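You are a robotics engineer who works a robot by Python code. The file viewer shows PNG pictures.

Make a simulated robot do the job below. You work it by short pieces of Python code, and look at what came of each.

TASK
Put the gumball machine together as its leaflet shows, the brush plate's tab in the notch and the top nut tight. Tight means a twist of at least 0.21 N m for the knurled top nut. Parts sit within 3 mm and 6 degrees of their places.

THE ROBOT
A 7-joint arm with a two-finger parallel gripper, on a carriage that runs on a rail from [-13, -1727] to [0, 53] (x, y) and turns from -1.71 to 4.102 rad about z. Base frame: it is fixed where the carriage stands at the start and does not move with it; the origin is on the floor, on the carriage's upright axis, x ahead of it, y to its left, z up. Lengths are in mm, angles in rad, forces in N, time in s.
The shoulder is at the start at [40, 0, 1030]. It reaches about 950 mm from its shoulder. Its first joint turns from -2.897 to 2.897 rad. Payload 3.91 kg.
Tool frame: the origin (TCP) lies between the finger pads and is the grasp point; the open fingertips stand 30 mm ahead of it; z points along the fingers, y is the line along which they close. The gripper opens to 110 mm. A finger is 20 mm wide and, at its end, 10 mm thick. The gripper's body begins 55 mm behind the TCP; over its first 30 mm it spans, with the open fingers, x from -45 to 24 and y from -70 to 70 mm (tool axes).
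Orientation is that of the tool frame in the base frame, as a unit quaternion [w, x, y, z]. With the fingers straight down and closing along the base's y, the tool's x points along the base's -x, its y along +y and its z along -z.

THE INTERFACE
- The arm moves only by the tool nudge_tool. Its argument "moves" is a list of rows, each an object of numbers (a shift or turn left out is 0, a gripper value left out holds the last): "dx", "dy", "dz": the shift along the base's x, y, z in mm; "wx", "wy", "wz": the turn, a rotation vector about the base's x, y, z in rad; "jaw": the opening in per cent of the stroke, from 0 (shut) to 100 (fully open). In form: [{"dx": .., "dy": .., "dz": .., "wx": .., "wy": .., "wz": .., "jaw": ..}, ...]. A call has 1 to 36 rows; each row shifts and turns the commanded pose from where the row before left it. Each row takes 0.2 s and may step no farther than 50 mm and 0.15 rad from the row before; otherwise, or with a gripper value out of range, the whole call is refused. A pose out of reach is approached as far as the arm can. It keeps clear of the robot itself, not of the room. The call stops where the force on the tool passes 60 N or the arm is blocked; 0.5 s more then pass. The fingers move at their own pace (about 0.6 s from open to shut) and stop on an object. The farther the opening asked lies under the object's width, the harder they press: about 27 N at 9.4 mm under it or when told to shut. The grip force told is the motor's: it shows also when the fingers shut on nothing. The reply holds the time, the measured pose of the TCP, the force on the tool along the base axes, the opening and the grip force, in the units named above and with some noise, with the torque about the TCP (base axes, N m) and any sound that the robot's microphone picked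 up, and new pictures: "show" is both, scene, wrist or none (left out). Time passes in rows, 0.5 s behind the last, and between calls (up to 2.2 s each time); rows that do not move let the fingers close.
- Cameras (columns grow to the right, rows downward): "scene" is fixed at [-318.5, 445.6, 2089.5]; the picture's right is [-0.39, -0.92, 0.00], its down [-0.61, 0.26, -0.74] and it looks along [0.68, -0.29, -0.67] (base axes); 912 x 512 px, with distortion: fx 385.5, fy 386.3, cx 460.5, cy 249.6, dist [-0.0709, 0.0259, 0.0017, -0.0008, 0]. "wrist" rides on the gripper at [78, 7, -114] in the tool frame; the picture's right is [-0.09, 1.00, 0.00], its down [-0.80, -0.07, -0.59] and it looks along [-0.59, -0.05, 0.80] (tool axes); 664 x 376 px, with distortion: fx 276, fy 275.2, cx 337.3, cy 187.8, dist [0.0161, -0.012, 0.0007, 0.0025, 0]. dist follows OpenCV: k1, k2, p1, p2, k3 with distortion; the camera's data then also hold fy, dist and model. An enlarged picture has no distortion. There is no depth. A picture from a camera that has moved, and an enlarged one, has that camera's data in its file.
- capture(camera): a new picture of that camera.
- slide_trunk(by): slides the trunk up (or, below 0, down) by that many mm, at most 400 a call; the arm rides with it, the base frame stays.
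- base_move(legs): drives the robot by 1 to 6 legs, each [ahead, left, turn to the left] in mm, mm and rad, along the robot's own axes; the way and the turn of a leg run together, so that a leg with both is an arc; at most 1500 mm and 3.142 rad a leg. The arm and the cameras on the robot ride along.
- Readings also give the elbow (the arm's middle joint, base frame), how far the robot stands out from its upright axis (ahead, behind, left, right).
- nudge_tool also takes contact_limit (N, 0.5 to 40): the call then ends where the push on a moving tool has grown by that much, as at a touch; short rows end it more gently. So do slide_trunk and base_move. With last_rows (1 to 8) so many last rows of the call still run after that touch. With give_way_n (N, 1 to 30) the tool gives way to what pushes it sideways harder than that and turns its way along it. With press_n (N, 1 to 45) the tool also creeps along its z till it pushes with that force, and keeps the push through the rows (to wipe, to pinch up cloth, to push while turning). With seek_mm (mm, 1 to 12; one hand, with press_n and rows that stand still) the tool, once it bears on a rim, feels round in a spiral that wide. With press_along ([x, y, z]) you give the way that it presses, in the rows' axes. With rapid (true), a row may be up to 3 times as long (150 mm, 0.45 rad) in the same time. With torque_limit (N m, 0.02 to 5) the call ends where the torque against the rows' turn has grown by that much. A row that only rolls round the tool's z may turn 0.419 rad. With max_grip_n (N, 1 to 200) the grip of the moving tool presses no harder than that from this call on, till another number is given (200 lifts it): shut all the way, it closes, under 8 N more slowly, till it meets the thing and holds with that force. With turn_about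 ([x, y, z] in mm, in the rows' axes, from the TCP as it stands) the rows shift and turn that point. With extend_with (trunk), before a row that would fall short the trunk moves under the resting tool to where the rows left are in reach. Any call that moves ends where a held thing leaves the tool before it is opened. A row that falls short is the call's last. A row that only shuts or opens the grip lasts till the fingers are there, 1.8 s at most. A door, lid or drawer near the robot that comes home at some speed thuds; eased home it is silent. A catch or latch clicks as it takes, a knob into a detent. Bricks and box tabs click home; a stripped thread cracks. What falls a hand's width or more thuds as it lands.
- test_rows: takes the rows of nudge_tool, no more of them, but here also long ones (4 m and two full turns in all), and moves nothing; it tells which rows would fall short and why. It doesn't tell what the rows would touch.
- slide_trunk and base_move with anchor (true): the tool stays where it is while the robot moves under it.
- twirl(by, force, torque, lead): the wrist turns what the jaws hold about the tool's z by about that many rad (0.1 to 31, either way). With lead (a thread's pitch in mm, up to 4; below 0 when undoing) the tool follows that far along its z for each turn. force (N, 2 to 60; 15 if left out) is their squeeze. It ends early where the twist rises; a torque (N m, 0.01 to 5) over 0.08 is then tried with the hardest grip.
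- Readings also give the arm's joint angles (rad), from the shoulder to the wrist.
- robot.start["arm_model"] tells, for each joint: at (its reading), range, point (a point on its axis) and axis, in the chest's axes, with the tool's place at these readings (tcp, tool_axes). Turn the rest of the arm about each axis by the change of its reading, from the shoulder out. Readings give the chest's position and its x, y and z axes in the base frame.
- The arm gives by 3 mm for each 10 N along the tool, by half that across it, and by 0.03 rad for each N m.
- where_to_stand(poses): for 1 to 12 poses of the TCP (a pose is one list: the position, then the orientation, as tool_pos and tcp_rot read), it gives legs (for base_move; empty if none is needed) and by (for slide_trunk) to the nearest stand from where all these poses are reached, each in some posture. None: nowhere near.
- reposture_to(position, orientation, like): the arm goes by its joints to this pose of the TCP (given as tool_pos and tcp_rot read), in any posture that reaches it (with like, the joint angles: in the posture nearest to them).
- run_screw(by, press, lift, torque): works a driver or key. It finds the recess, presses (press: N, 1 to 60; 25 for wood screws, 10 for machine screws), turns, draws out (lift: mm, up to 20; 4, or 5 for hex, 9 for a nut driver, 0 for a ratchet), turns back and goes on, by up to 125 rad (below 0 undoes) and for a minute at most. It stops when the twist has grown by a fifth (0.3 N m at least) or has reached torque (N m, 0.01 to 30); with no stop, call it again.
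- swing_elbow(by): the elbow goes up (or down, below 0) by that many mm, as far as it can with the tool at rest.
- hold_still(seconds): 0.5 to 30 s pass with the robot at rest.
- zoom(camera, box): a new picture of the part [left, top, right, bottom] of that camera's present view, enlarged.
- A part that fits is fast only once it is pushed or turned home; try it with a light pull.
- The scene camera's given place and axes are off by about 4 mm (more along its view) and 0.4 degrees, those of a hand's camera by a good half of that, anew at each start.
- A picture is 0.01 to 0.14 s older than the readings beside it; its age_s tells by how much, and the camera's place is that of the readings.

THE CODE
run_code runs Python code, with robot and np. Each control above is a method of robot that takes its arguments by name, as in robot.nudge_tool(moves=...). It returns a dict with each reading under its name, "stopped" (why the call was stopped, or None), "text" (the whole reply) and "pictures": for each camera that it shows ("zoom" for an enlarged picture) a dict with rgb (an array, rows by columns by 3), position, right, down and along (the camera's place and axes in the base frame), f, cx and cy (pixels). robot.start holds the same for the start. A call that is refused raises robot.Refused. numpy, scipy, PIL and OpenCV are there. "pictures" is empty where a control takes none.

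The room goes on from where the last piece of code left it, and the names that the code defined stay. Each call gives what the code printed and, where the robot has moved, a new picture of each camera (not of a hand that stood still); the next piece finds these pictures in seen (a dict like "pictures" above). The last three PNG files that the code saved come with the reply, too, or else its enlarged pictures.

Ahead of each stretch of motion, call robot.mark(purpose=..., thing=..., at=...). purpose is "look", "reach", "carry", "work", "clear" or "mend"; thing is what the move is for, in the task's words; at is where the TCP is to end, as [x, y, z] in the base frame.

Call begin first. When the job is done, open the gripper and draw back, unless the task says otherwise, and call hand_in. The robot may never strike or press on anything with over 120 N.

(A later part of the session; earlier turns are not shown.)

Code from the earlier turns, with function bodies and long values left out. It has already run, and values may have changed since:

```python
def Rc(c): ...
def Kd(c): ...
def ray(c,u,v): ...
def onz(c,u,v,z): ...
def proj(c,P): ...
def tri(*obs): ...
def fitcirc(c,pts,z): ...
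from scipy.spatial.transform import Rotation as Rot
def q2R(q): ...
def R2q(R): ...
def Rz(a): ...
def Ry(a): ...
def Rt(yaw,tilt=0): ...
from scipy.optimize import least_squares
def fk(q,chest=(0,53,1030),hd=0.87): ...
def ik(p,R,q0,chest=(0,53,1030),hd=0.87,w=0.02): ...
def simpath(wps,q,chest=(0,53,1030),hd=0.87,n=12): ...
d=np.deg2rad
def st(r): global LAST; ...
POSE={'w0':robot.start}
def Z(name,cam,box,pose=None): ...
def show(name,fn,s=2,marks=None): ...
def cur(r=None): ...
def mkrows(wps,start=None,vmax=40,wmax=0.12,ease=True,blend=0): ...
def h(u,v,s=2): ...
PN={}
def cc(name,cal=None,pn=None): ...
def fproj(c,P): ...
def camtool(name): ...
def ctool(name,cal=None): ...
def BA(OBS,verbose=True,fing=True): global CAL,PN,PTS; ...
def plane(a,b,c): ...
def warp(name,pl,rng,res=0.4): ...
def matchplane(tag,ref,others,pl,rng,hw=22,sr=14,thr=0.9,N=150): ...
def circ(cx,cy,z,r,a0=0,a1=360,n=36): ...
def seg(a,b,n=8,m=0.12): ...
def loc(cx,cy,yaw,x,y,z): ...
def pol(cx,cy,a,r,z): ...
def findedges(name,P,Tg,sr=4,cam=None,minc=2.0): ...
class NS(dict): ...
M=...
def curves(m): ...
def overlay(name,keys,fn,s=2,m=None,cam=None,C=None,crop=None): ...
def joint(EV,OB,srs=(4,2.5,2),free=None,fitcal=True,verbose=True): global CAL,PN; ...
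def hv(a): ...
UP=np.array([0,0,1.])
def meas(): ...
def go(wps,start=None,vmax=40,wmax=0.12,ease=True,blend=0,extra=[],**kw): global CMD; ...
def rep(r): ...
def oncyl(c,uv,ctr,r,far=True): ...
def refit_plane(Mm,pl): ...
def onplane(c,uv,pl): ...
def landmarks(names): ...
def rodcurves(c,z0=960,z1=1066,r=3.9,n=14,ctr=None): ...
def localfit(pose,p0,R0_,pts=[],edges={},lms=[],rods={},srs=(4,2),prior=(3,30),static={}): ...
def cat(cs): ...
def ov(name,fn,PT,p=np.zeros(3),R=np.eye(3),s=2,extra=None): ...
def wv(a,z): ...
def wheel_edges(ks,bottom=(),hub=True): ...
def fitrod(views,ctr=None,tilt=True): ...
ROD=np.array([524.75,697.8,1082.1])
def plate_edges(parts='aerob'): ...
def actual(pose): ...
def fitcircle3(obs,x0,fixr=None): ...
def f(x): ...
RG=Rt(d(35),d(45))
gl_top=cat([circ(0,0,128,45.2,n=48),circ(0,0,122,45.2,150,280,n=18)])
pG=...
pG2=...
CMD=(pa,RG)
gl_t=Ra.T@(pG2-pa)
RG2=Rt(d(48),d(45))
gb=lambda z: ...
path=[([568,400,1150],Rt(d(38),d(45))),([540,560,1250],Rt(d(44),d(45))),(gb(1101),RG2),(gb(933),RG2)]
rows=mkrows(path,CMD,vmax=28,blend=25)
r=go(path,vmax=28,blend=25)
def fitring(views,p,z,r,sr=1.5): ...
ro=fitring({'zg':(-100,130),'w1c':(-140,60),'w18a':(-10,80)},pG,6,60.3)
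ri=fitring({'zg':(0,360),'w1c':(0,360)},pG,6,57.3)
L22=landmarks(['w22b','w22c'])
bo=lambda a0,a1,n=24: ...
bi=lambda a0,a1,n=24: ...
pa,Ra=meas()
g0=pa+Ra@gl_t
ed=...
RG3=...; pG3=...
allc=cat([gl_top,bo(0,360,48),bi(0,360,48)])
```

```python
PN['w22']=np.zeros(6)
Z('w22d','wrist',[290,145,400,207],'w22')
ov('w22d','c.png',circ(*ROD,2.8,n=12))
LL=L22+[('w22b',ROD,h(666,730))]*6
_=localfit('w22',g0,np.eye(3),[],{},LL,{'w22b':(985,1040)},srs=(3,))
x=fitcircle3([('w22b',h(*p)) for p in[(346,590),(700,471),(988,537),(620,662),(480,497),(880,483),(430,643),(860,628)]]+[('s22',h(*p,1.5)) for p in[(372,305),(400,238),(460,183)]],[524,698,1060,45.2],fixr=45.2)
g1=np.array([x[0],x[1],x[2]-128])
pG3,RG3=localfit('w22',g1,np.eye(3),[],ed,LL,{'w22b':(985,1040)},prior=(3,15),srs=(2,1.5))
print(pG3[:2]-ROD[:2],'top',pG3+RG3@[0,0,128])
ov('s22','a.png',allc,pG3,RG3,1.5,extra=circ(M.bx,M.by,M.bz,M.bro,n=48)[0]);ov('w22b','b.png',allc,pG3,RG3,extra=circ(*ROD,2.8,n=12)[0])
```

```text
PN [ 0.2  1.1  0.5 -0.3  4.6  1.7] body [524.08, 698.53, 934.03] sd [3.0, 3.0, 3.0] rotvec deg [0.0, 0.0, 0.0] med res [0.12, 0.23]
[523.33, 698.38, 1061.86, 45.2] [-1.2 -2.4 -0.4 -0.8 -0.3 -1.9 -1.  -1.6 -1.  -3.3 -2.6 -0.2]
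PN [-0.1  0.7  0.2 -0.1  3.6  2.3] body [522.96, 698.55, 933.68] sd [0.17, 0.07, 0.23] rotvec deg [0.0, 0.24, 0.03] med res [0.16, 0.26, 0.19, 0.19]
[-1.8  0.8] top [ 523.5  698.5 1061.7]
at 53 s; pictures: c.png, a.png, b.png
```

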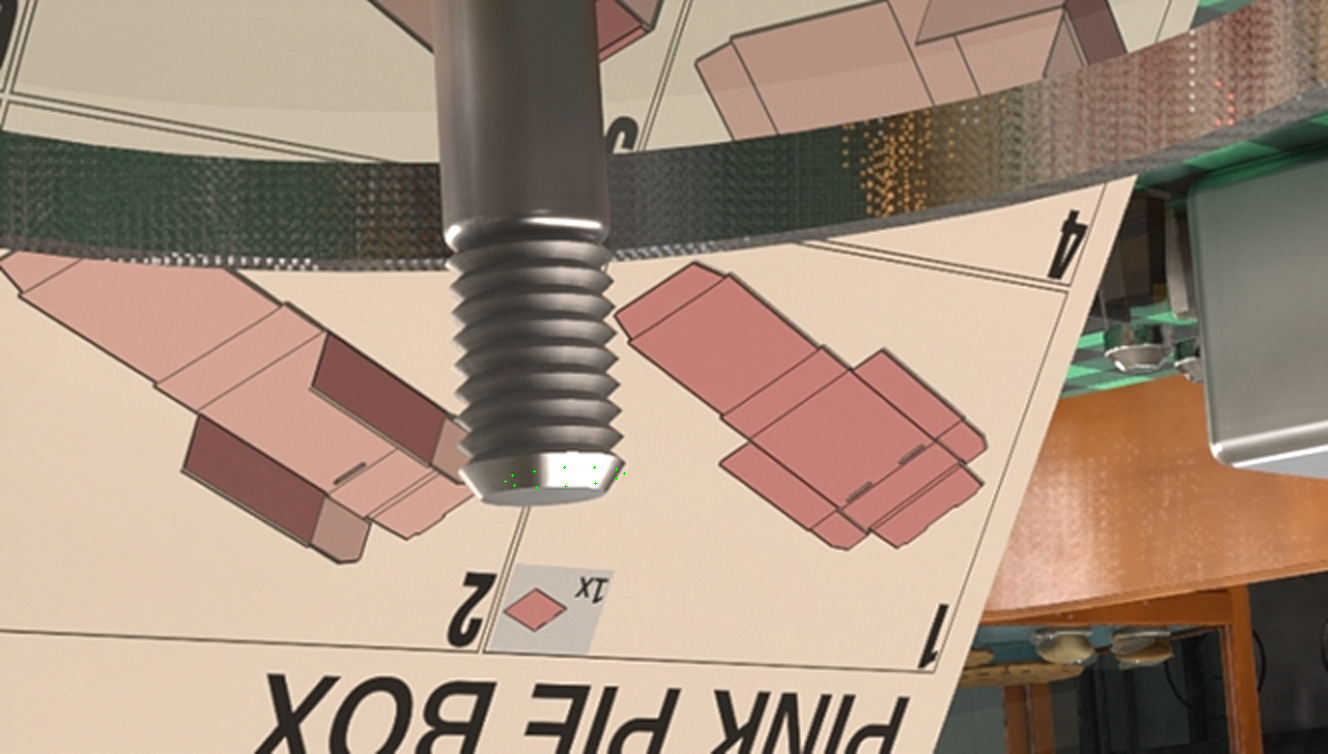

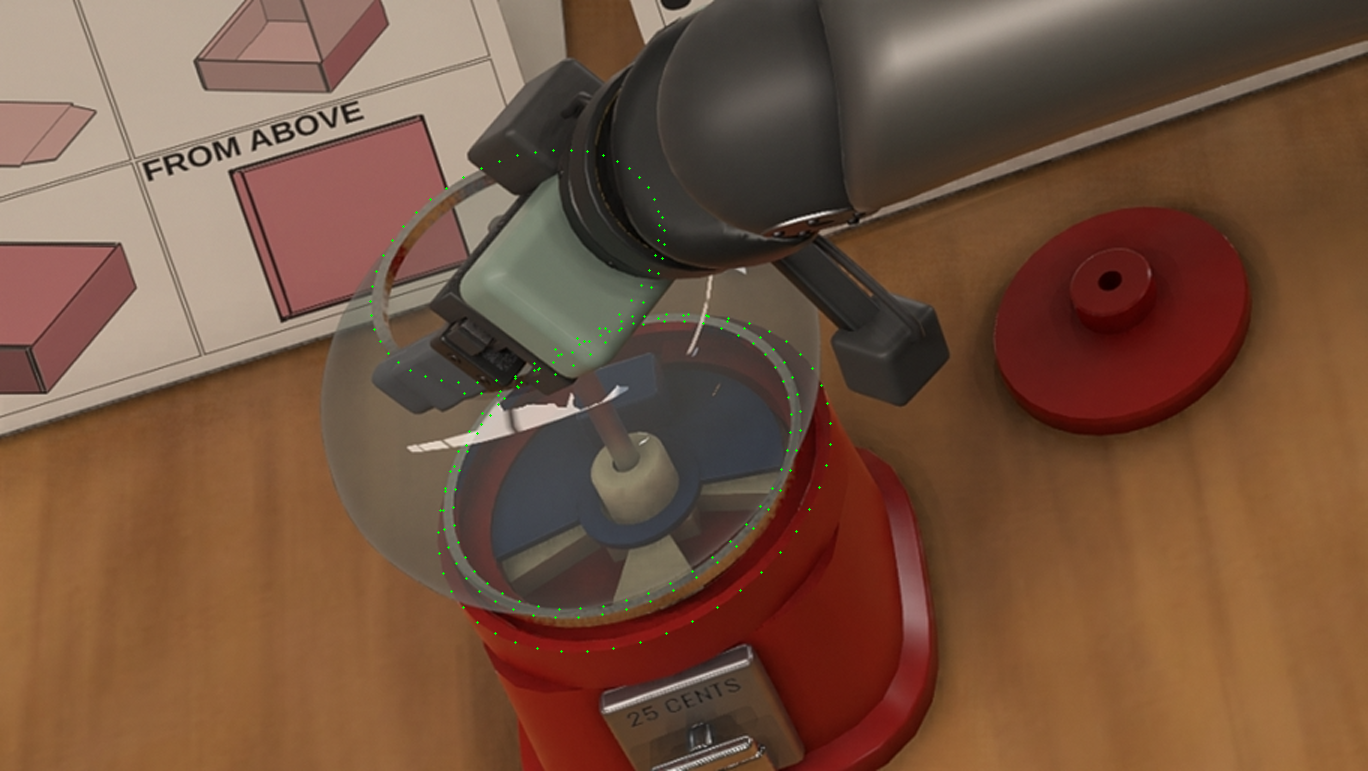

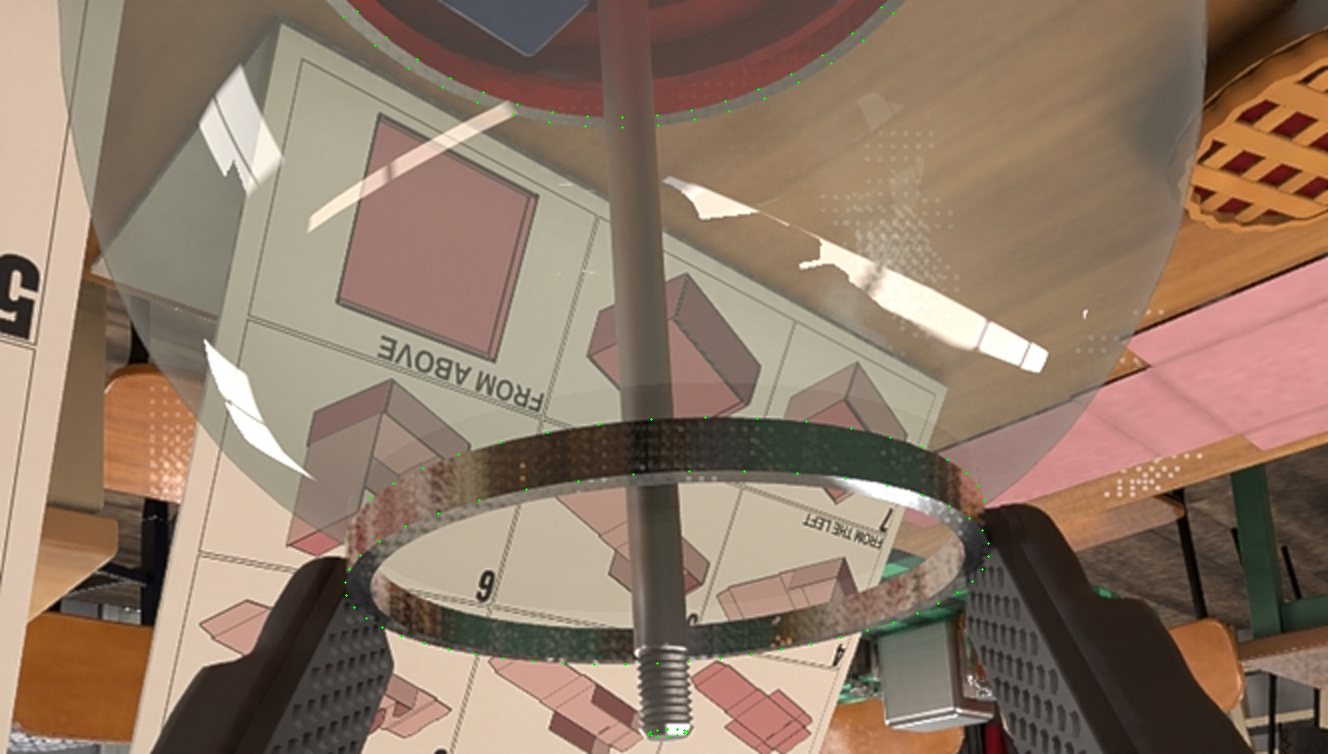

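```python
r=go([(CMD[0]+[1.3,-0.6,-4],RG2),(CMD[0]+[1.3,-0.6,-19],RG2)],vmax=2.2,ease=False,contact_limit=4)
POSE['w23']=LAST;Z('w23b','wrist',[170,0,500,190],'w23');Z('w23c','wrist',[0,0,200,215],'w23');Z('s23','scene',[255,320,340,400]);Z('w23d','wrist',[260,130,420,220],'w23')
L23=landmarks(['w23b','w23c'])
_=localfit('w23',g0,np.eye(3),[],{},L23,{'w23b':(985,1025),'w23d':(1052,1067)},srs=(3,))
g1=pG3+[1.3,-.6,-15.4]
ed={'w23b':ed['w22b'],'s23':ed['s22']}
ov('w23b','b.png',allc,g1,np.eye(3),extra=circ(*ROD,2.8,n=12)[0]);ov('s23','a.png',allc,g1,np.eye(3),1.5)
```

```text
9 rows
t 55.3 pos [516.4, 687.2, 1065.3] q [0.352, -0.373, 0.844, 0.157] F [-0.3, -0.7, -0.5] T [-0.05, -0.07, -0.05] w 87.9 gf 26.8 stop stopped in row 9: the force on the tool changed by as much as was asked; the commanded pose now lies on the row's line, as far along as the tool got
   J [0.264, 0.862, 0.487, 1.312, -1.077, 0.374, 0.857] chest [0.0, 56.4, 1129.5] elbow [269.1, 280.7, 1353.4]
   cmd [ 516.2  686.  1061.3] cam-cmd [-0.8  0.5  4. ] read-cmd [0.2 1.2 4. ] rot [ 6.9 -3.9 -2.9] mrad
   TEXT ["stopped in row 9: the force on the tool changed by as much as was asked; the commanded pose now lies on the row's line, as far along as the tool got"]
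w23b 23
w23c 25
w23b 0
w23c 14
PN [-0.2  0.4  0.3 -0.6  1.   0.1] body [524.08, 698.53, 934.03] sd [3.0, 3.0, 3.0] rotvec deg [0.0, 0.0, 0.0] med res [0.07, 0.26, 0.99]
at 55 s; pictures: scene, wrist, b.png, a.png
```

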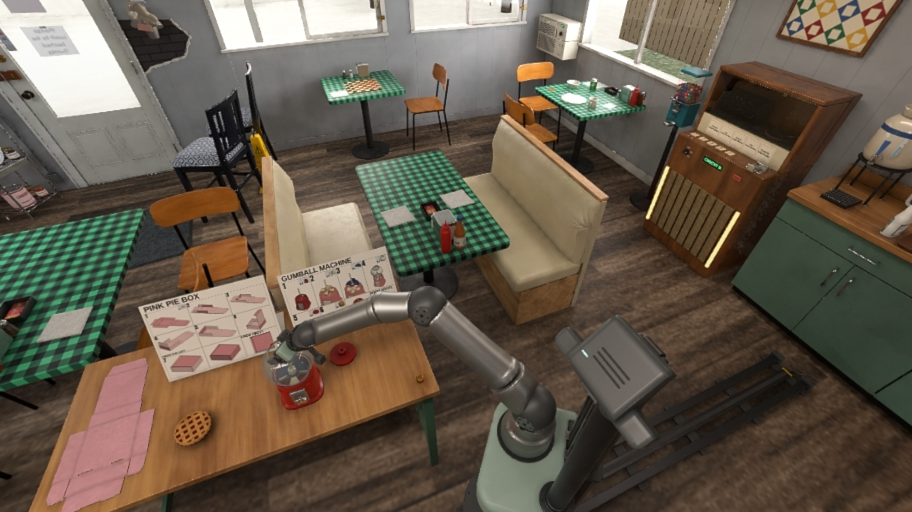

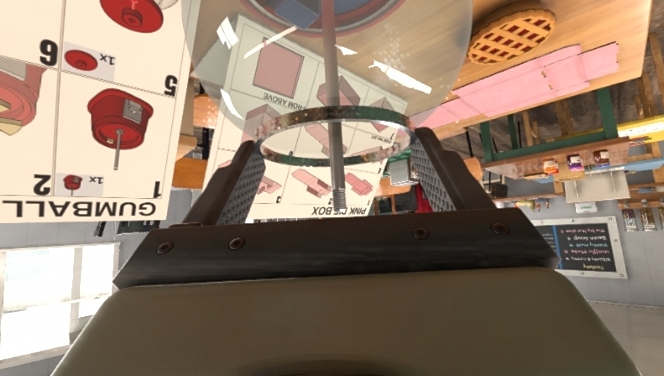

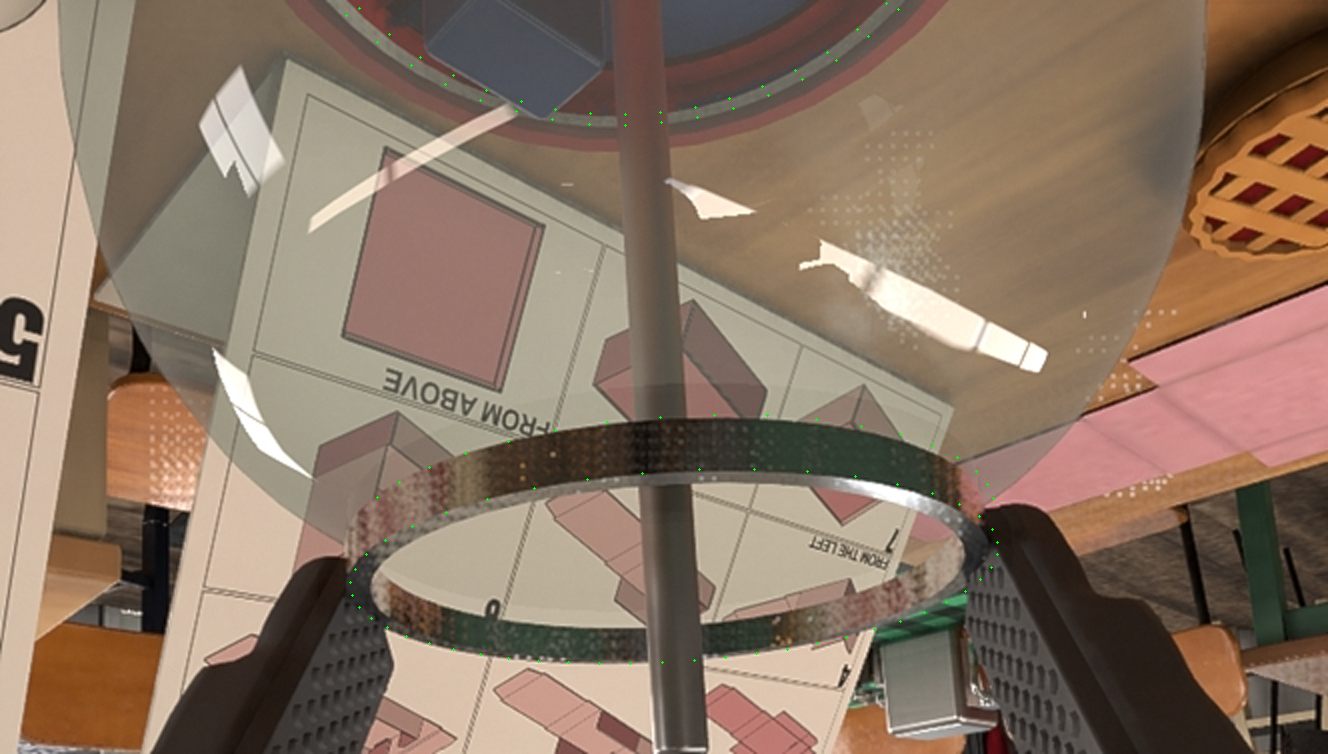

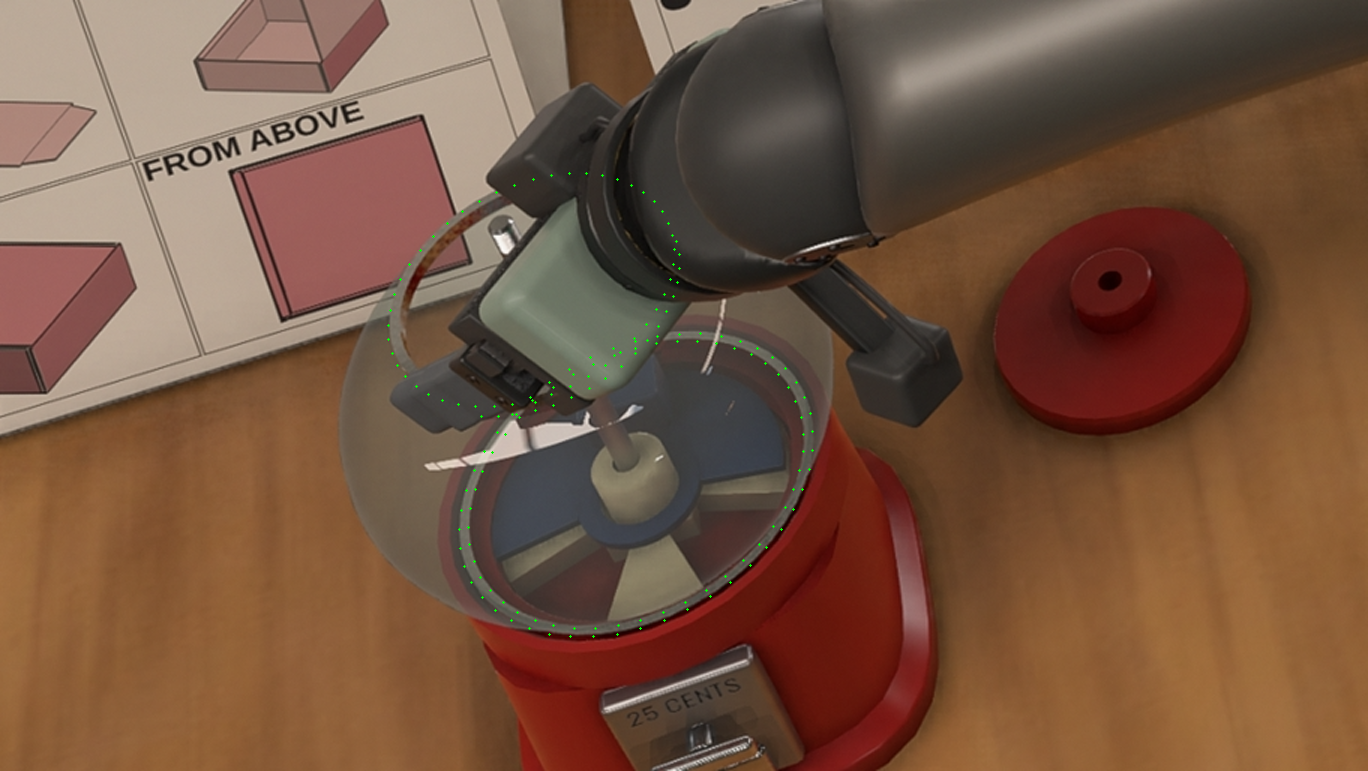

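```python
c=cc('w3b');ctr=np.array([M.lx,M.ly])
for nm,uv,rr in [('skirt bottom',(600,81),50),('chamfer start',(600,172),50),('top edge',(620,211),48.5),('knob base',(670,423),17),('knob chamfer',(690,557),17)]:
    print(nm,oncyl(c,h(*uv),ctr,rr,False))
o,w=ray(c,*h(517,520));t=((ctr-o[:2])@w[:2])/(w[:2]@w[:2]);print('knob r',np.linalg.norm((o+t*w)[:2]-ctr))
CMD=(np.array([515.6,686.9,1065.4]),RG2);back=CMD[0]-72*RG2[:,2]
robot.mark(purpose='clear',thing='globe',at=back.round().tolist())
r=st(robot.nudge_tool(moves=[{'jaw':100}]+mkrows([(back,RG2)],CMD,vmax=28,ease=False)));CMD=(back,RG2);rep(r)
POSE['w24']=LAST;Z('w24a','wrist',[190,0,480,165],'w24')
RL=Rt(d(40),d(45));pl=np.array([M.lx,M.ly,845.5])-14.1*hv(40)
robot.mark(purpose='reach',thing='lid',at=pl.round().tolist())
r=go([([520,520,1050],Rt(d(43),d(45)),56),(pl-26*hv(40)+38*UP,RL)],blend=30)
POSE['w25']=LAST;Z('w25a','wrist',[235,15,445,135],'w25');show('w25a','a.png');show('w24a','c.png')
Z('s25','scene',[255,320,340,400]);show('s25','b.png',1.5)
```

```text
skirt bottom [571.1 504.4 799.9]
chamfer start [571.1 504.3 807.9]
top edge [571.5 506.3 810.7]
knob base [597.2 524.6 818.7]
knob chamfer [596.4 525.9 831.5]
knob r 15.823672644094467
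t 56.8 pos [481.6, 646.6, 1115.4] q [0.35, -0.375, 0.845, 0.154] F [-0.9, 0.2, -0.4] T [-0.04, -0.04, -0.02] w 110.2 gf 0.1 stop None
   J [0.316, 0.672, 0.511, 1.508, -1.028, 0.372, 0.867] chest [0.1, 56.4, 1129.5] elbow [238.4, 243.8, 1406.7]
   cmd [ 481.5  649.1 1116.3] cam-cmd [ 0.1 -0.8 -1.4] read-cmd [ 0.1 -2.5 -0.9] rot [-1.2 -0.5 -3.2] mrad
10 rows
t 59.3 pos [583.7, 507.8, 884.0] q [0.359, -0.316, 0.869, 0.131] F [0.3, 0.7, 0.0] T [0.01, 0.0, -0.01] w 55.5 gf 0.1 stop None
   J [-0.066, 1.019, -0.436, 1.634, -0.75, -0.379, 0.983] chest [0.0, 56.3, 1129.3] elbow [243.2, 353.8, 1302.0]
   cmd [580.6 508.3 883.5] cam-cmd [ 2.  -1.3  0.2] read-cmd [ 3.1 -0.5  0.5] rot [ 0.4 -0.1  1.7] mrad
at 59 s; pictures: scene, wrist, a.png, c.png, b.png
```

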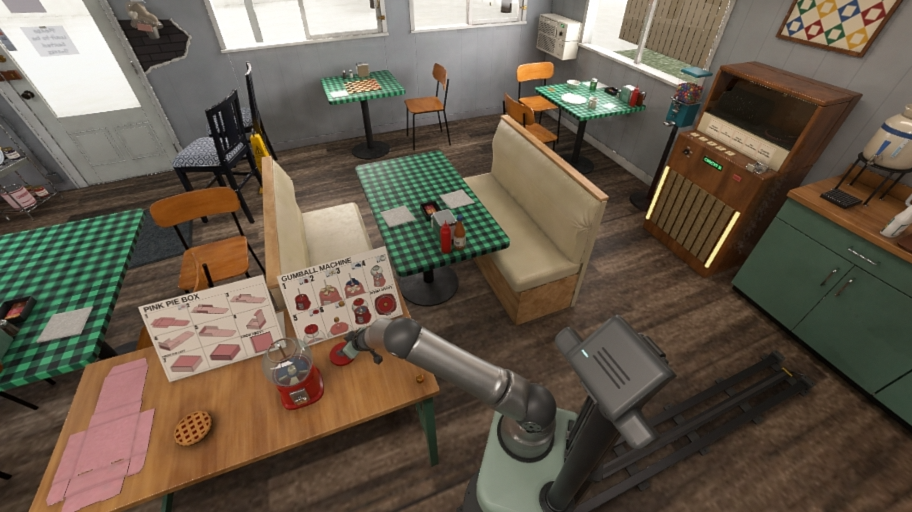

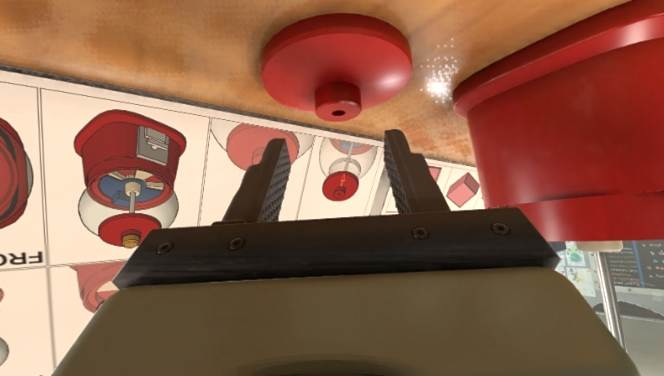

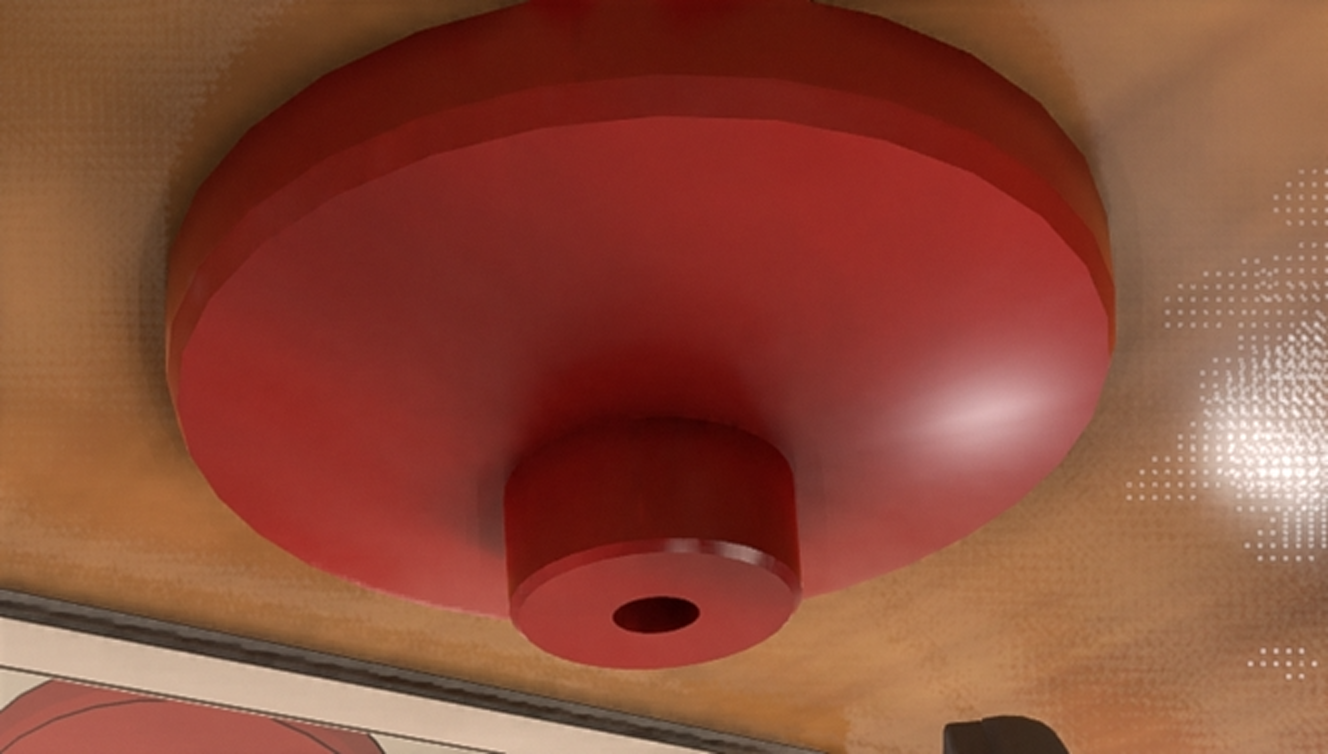

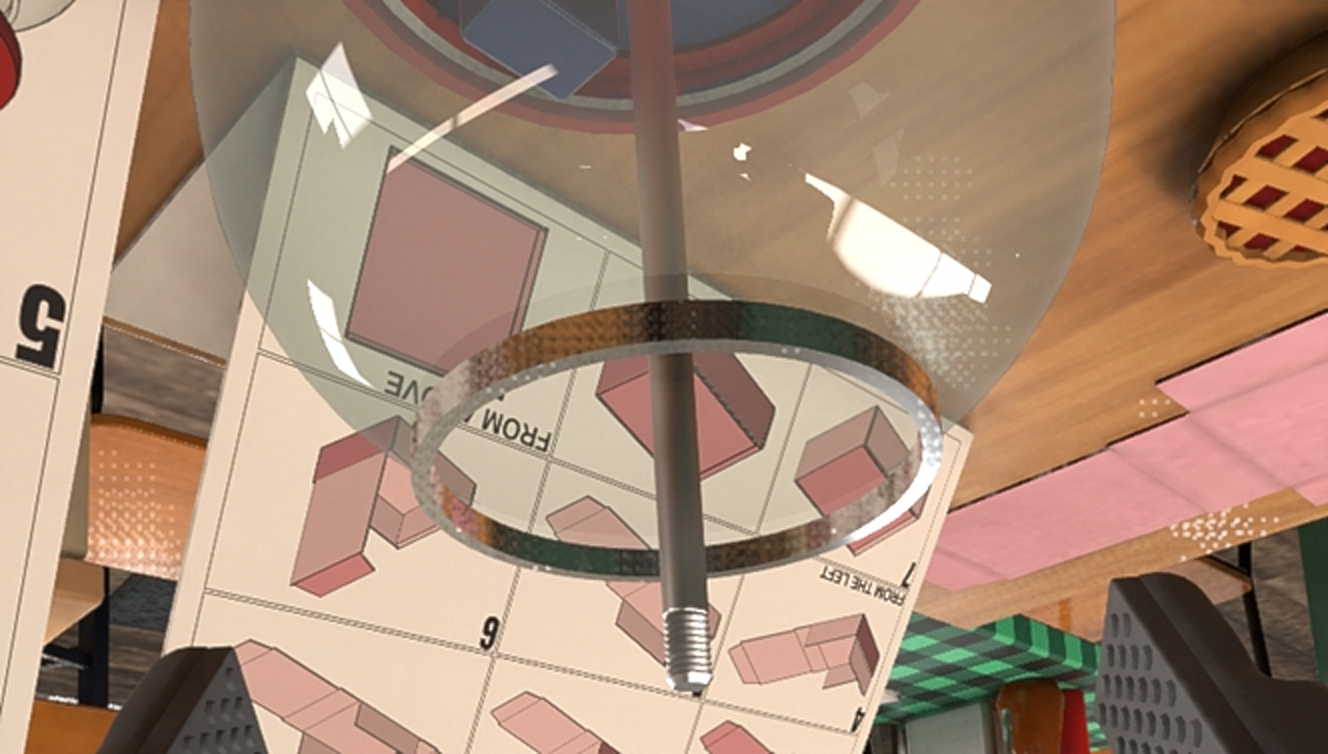

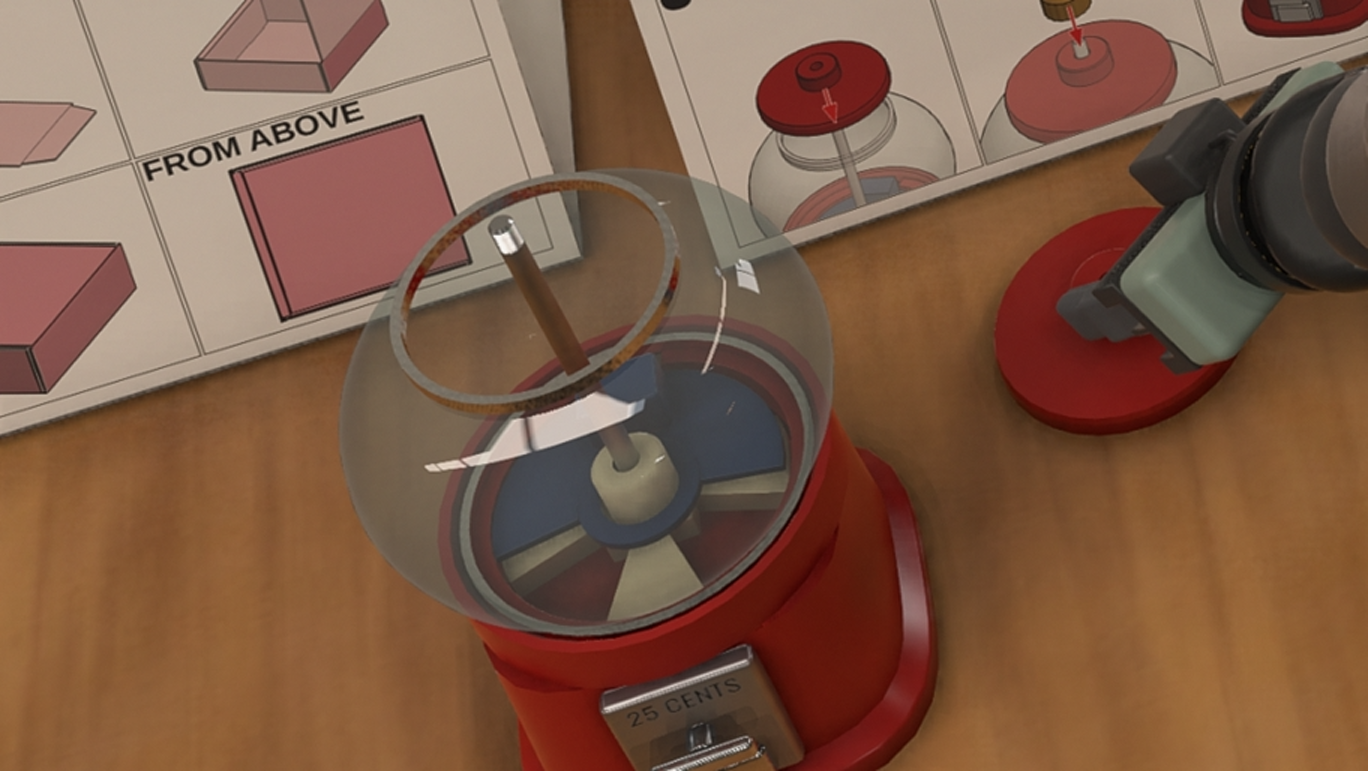

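```python
Z('w25b','wrist',[0,70,280,270],'w25');Z('w25c','wrist',[200,105,490,220],'w25');Z('w25d','wrist',[245,0,430,130],'w25')
L25=landmarks(['w25b','w25c'])
hole=circ(0,0,32.2,4.6,n=16)
pts=[('w25a',[0,0,32.2],h(656,614.5),.7),('zg',[0,0,32.2],(195,339),.5),('w3b',[0,0,32.2],h(690,610),.7),('w1b',[0,0,32.2],h(394.5,627.5),.7)]
pL,RLd=localfit('w25',np.array([M.lx,M.ly,800.]),np.eye(3),pts,{'w25a':hole,'zg':hole,'w3b':hole},L25,prior=(1,.1),srs=(2,))
k_top=fitring({'w25a':(-30,110),'w3b':(0,120),'zg':(-60,100)},pL,32.2,15.4,2)
d_top=fitring({'w25a':(70,370),'w3b':(100,290),'zg':(-70,100)},pL,11,48.7,3)
d_ch=fitring({'w25a':(160,280),'w3b':(160,270)},pL,8,50,3)
d_bot=fitring({'w25d':(160,280),'w3b':(160,270),'zg':(140,250)},pL,0,50,3)
lid_all=cat([hole,circ(0,0,*k_top,n=24),circ(0,0,*d_top,n=48),circ(0,0,*d_ch,140,300,24),circ(0,0,*d_bot,140,300,24)])
ov('w25d','a.png',lid_all,pL)
pa,Ra=actual('w25');print(pa,pa-CMD[0],Rot.from_matrix(Ra@RL.T).as_rotvec()*1000)
L24=landmarks(['w24a'])+[('w24a',ROD,h(690,685))]*4
_=localfit('w24',g0,np.eye(3),[],{},L24,{'w24a':(1000,1025)},srs=(3,))
pG4,RG4=localfit('w24',np.array([524.4,697.9,918.3]),np.eye(3),[],{'w24a':cat([gl_top,bo(10,90)]),'s25':cat([circ(0,0,128,45.2,-40,200,30),bo(-110,-10),bo(60,170),bi(-160,-10),bi(60,190)])},L24,{'w24a':(1000,1025)},prior=(2,5),srs=(2,1.5))
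print('globe-rod',pG4[:2]-ROD[:2]);fitrod({'s25':(1020,1066),'w24a':(1000,1066)},tilt=False)
```

```text
w25b 0
w25c 3
w25b 6
w25c 5
PN [ 0.6  0.8  0.8 -1.9  1.6 -0.9] body [611.2, 534.0, 800.0] sd [0.14, 0.09, 0.06] rotvec deg [0.0, -0.0, -0.0] med res [0.55, 0.16, 0.22, 0.28, 0.13]
[31.83, 15.8] 0.37732220640631275
[11.23, 49.72] 0.2690722532158215
[8.15, 50.58] 0.19116228341413227
[0.2, 50.58] 0.15671381921590538
[583.2 507.6 884.2] [ 2.6 -0.6  0.7] [-1.5  1.5  0.8]
w24a 22
w24a 0
PN [-0.4  0.3  1.3 -0.4  0.2 -0.1] body [524.08, 698.53, 934.03] sd [3.0, 3.0, 3.0] rotvec deg [0.0, 0.0, 0.0] med res [0.07, 0.3]
PN [-0.8 -0.3  1.4 -0.   0.2 -0. ] body [524.75, 697.7, 918.28] sd [0.14, 0.06, 0.15] rotvec deg [0.03, 0.09, -0.0] med res [0.11, 0.2, 0.15, 0.4]
globe-rod [ 0.  -0.1]
rod top [524.8, 697.74] tilt mrad [ 0. -0.] r 3.89 [0.16, 0.23, 0.01]
at 59 s; pictures: a.png
```

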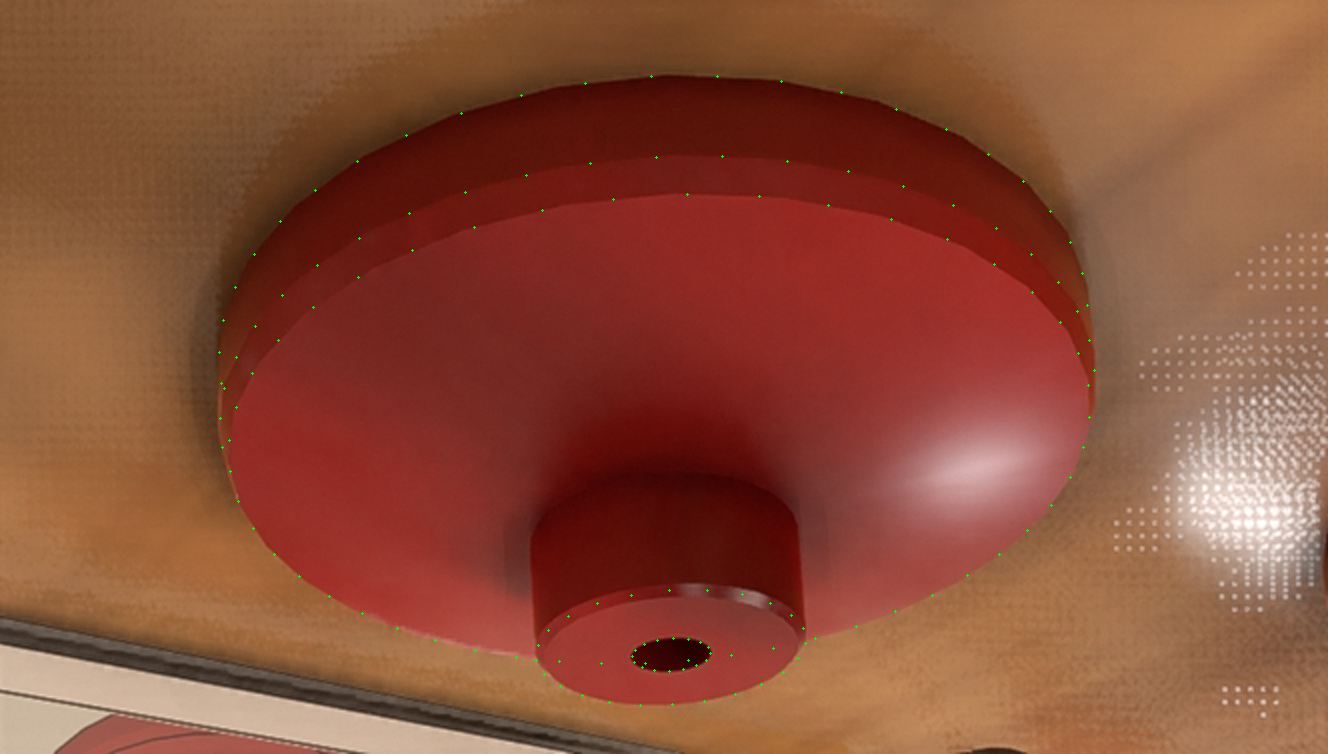

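```python
CMD=(CMD[0]+[1.5,-0.4,0.4],RL)
pl=np.array([611.2,534.0,849.0])-13.6*hv(40)
robot.mark(purpose='reach',thing='lid',at=pl.round().tolist())
r=go([(pl,RL)],vmax=16)
POSE['w26']=LAST;Z('w26a','wrist',[225,60,445,185],'w26');Z('w26b','wrist',[0,70,280,270],'w26');Z('w26c','wrist',[200,125,490,220],'w26')
L26=landmarks(['w26b','w26c'])
lid_near=cat([hole,circ(0,0,*d_top,120,320,24),circ(0,0,*d_ch,150,290,16),circ(0,0,*d_bot,150,290,16)])
_=localfit('w26',pL,np.eye(3),[],{},L26,srs=(3,))
ov('w26a','a.png',lid_all,pL)
```

```text
4 rows
t 60.4 pos [600.1, 523.7, 847.1] q [0.359, -0.316, 0.869, 0.131] F [-0.3, -0.3, 0.2] T [-0.02, -0.04, 0.01] w 55.5 gf 0.1 stop None
   J [-0.035, 1.127, -0.407, 1.504, -0.737, -0.353, 0.99] chest [0.1, 56.4, 1129.3] elbow [257.8, 363.5, 1260.0]
   cmd [600.8 525.3 849. ] cam-cmd [-1.2 -2.  -3.1] read-cmd [-0.7 -1.6 -1.9] rot [-1.2  4.1 -1.1] mrad
w26b 0
w26c 2
w26b 3
w26c 4
PN [ 0.1  1.1  1.5 -1.6 -0.6  0.9] body [611.2, 534.0, 800.0] sd [3.0, 3.0, 3.0] rotvec deg [0.0, 0.0, 0.0] med res [0.09]
at 60 s; pictures: scene, wrist, a.png
```

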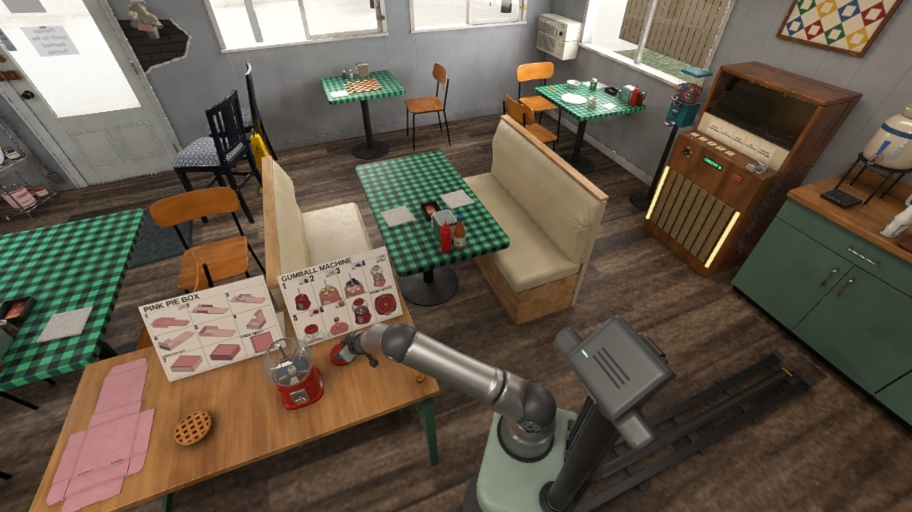

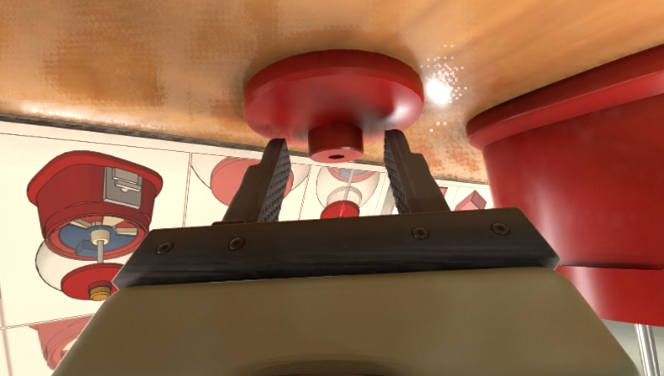

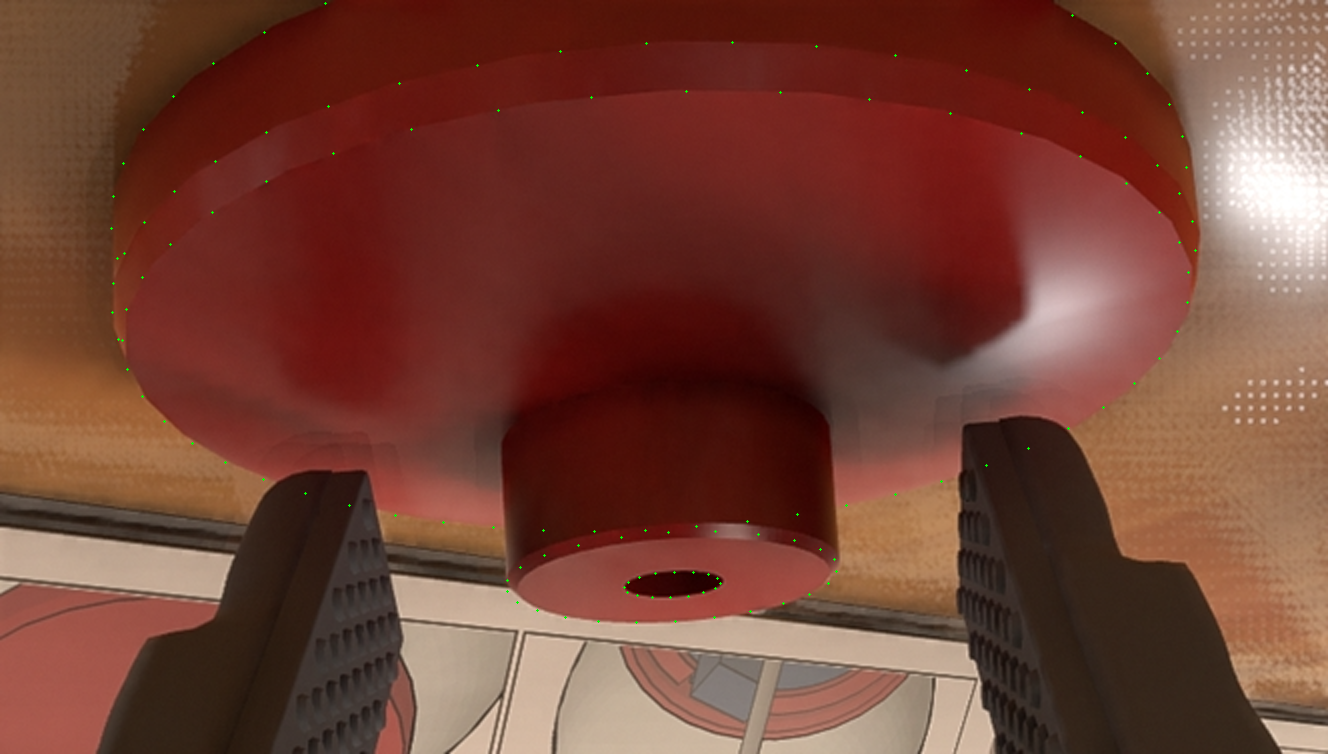

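```python
pa,Ra=actual('w26');print(pa-CMD[0]);CMD=(pa,RL)
r=go([(np.r_[pl[:2],848.5],RL,42)],extra=[{'jaw':0},{}])
lid_t=RL.T@(pL-CMD[0]);lid_t[1]=0;print(lid_t)
Z('w27a','wrist',[225,45,445,185],'w27');show('w27a','c.png')
if 28<r['grip_width']<33:
    RL2=Rt(d(50),d(45));lt=ROD+7*UP-RL2@lid_t
    robot.mark(purpose='carry',thing='lid',at=(lt-51*UP).round().tolist())
    r=go([([596,530,960],RL),([558,592,1140],Rt(d(46),d(45))),(lt+5*UP-20*hv(110),RL2),(lt,RL2)],blend=25,vmax=36)
    POSE['w28']=LAST;Z('w28a','wrist',[225,35,445,175],'w28');show('w28a','a.png');Z('s28','scene',[250,305,330,375]);show('s28','b.png',1.5)
```

```text
[-1.2 -0.8 -1.7]
3 rows
t 61.3 pos [600.5, 524.6, 849.8] q [0.358, -0.317, 0.869, 0.13] F [-0.1, 0.2, -0.8] T [-0.03, 0.04, -0.03] w 30.9 gf 27.1 stop None
   J [-0.031, 1.122, -0.4, 1.501, -0.747, -0.344, 0.993] chest [0.1, 56.4, 1129.3] elbow [260.3, 358.7, 1263.6]
   cmd [600.8 525.3 848.5] cam-cmd [ 0.3 -1.2  0.6] read-cmd [-0.3 -0.7  1.3] rot [-2.3  2.1 -1.9] mrad
   TEXT ['mean force: [0.31, -0.39, -0.33]']
[24.7  0.  43.9]
13 rows
t 64.3 pos [512.5, 688.8, 1138.2] q [0.347, -0.39, 0.837, 0.162] F [0.4, 0.0, -0.4] T [0.0, 0.0, 0.01] w 30.6 gf 27.1 stop None
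   J [0.365, 0.831, 0.696, 1.239, -0.988, 0.541, 0.648] chest [0.1, 56.5, 1129.9] elbow [276.8, 256.5, 1364.3]
   cmd [ 516.   687.4 1137.6] cam-cmd [-2.1  0.2  1. ] read-cmd [-3.5  1.4  0.6] rot [ 0.1 -0.3 -2.4] mrad
at 64 s; pictures: scene, wrist, c.png, a.png, b.png
```

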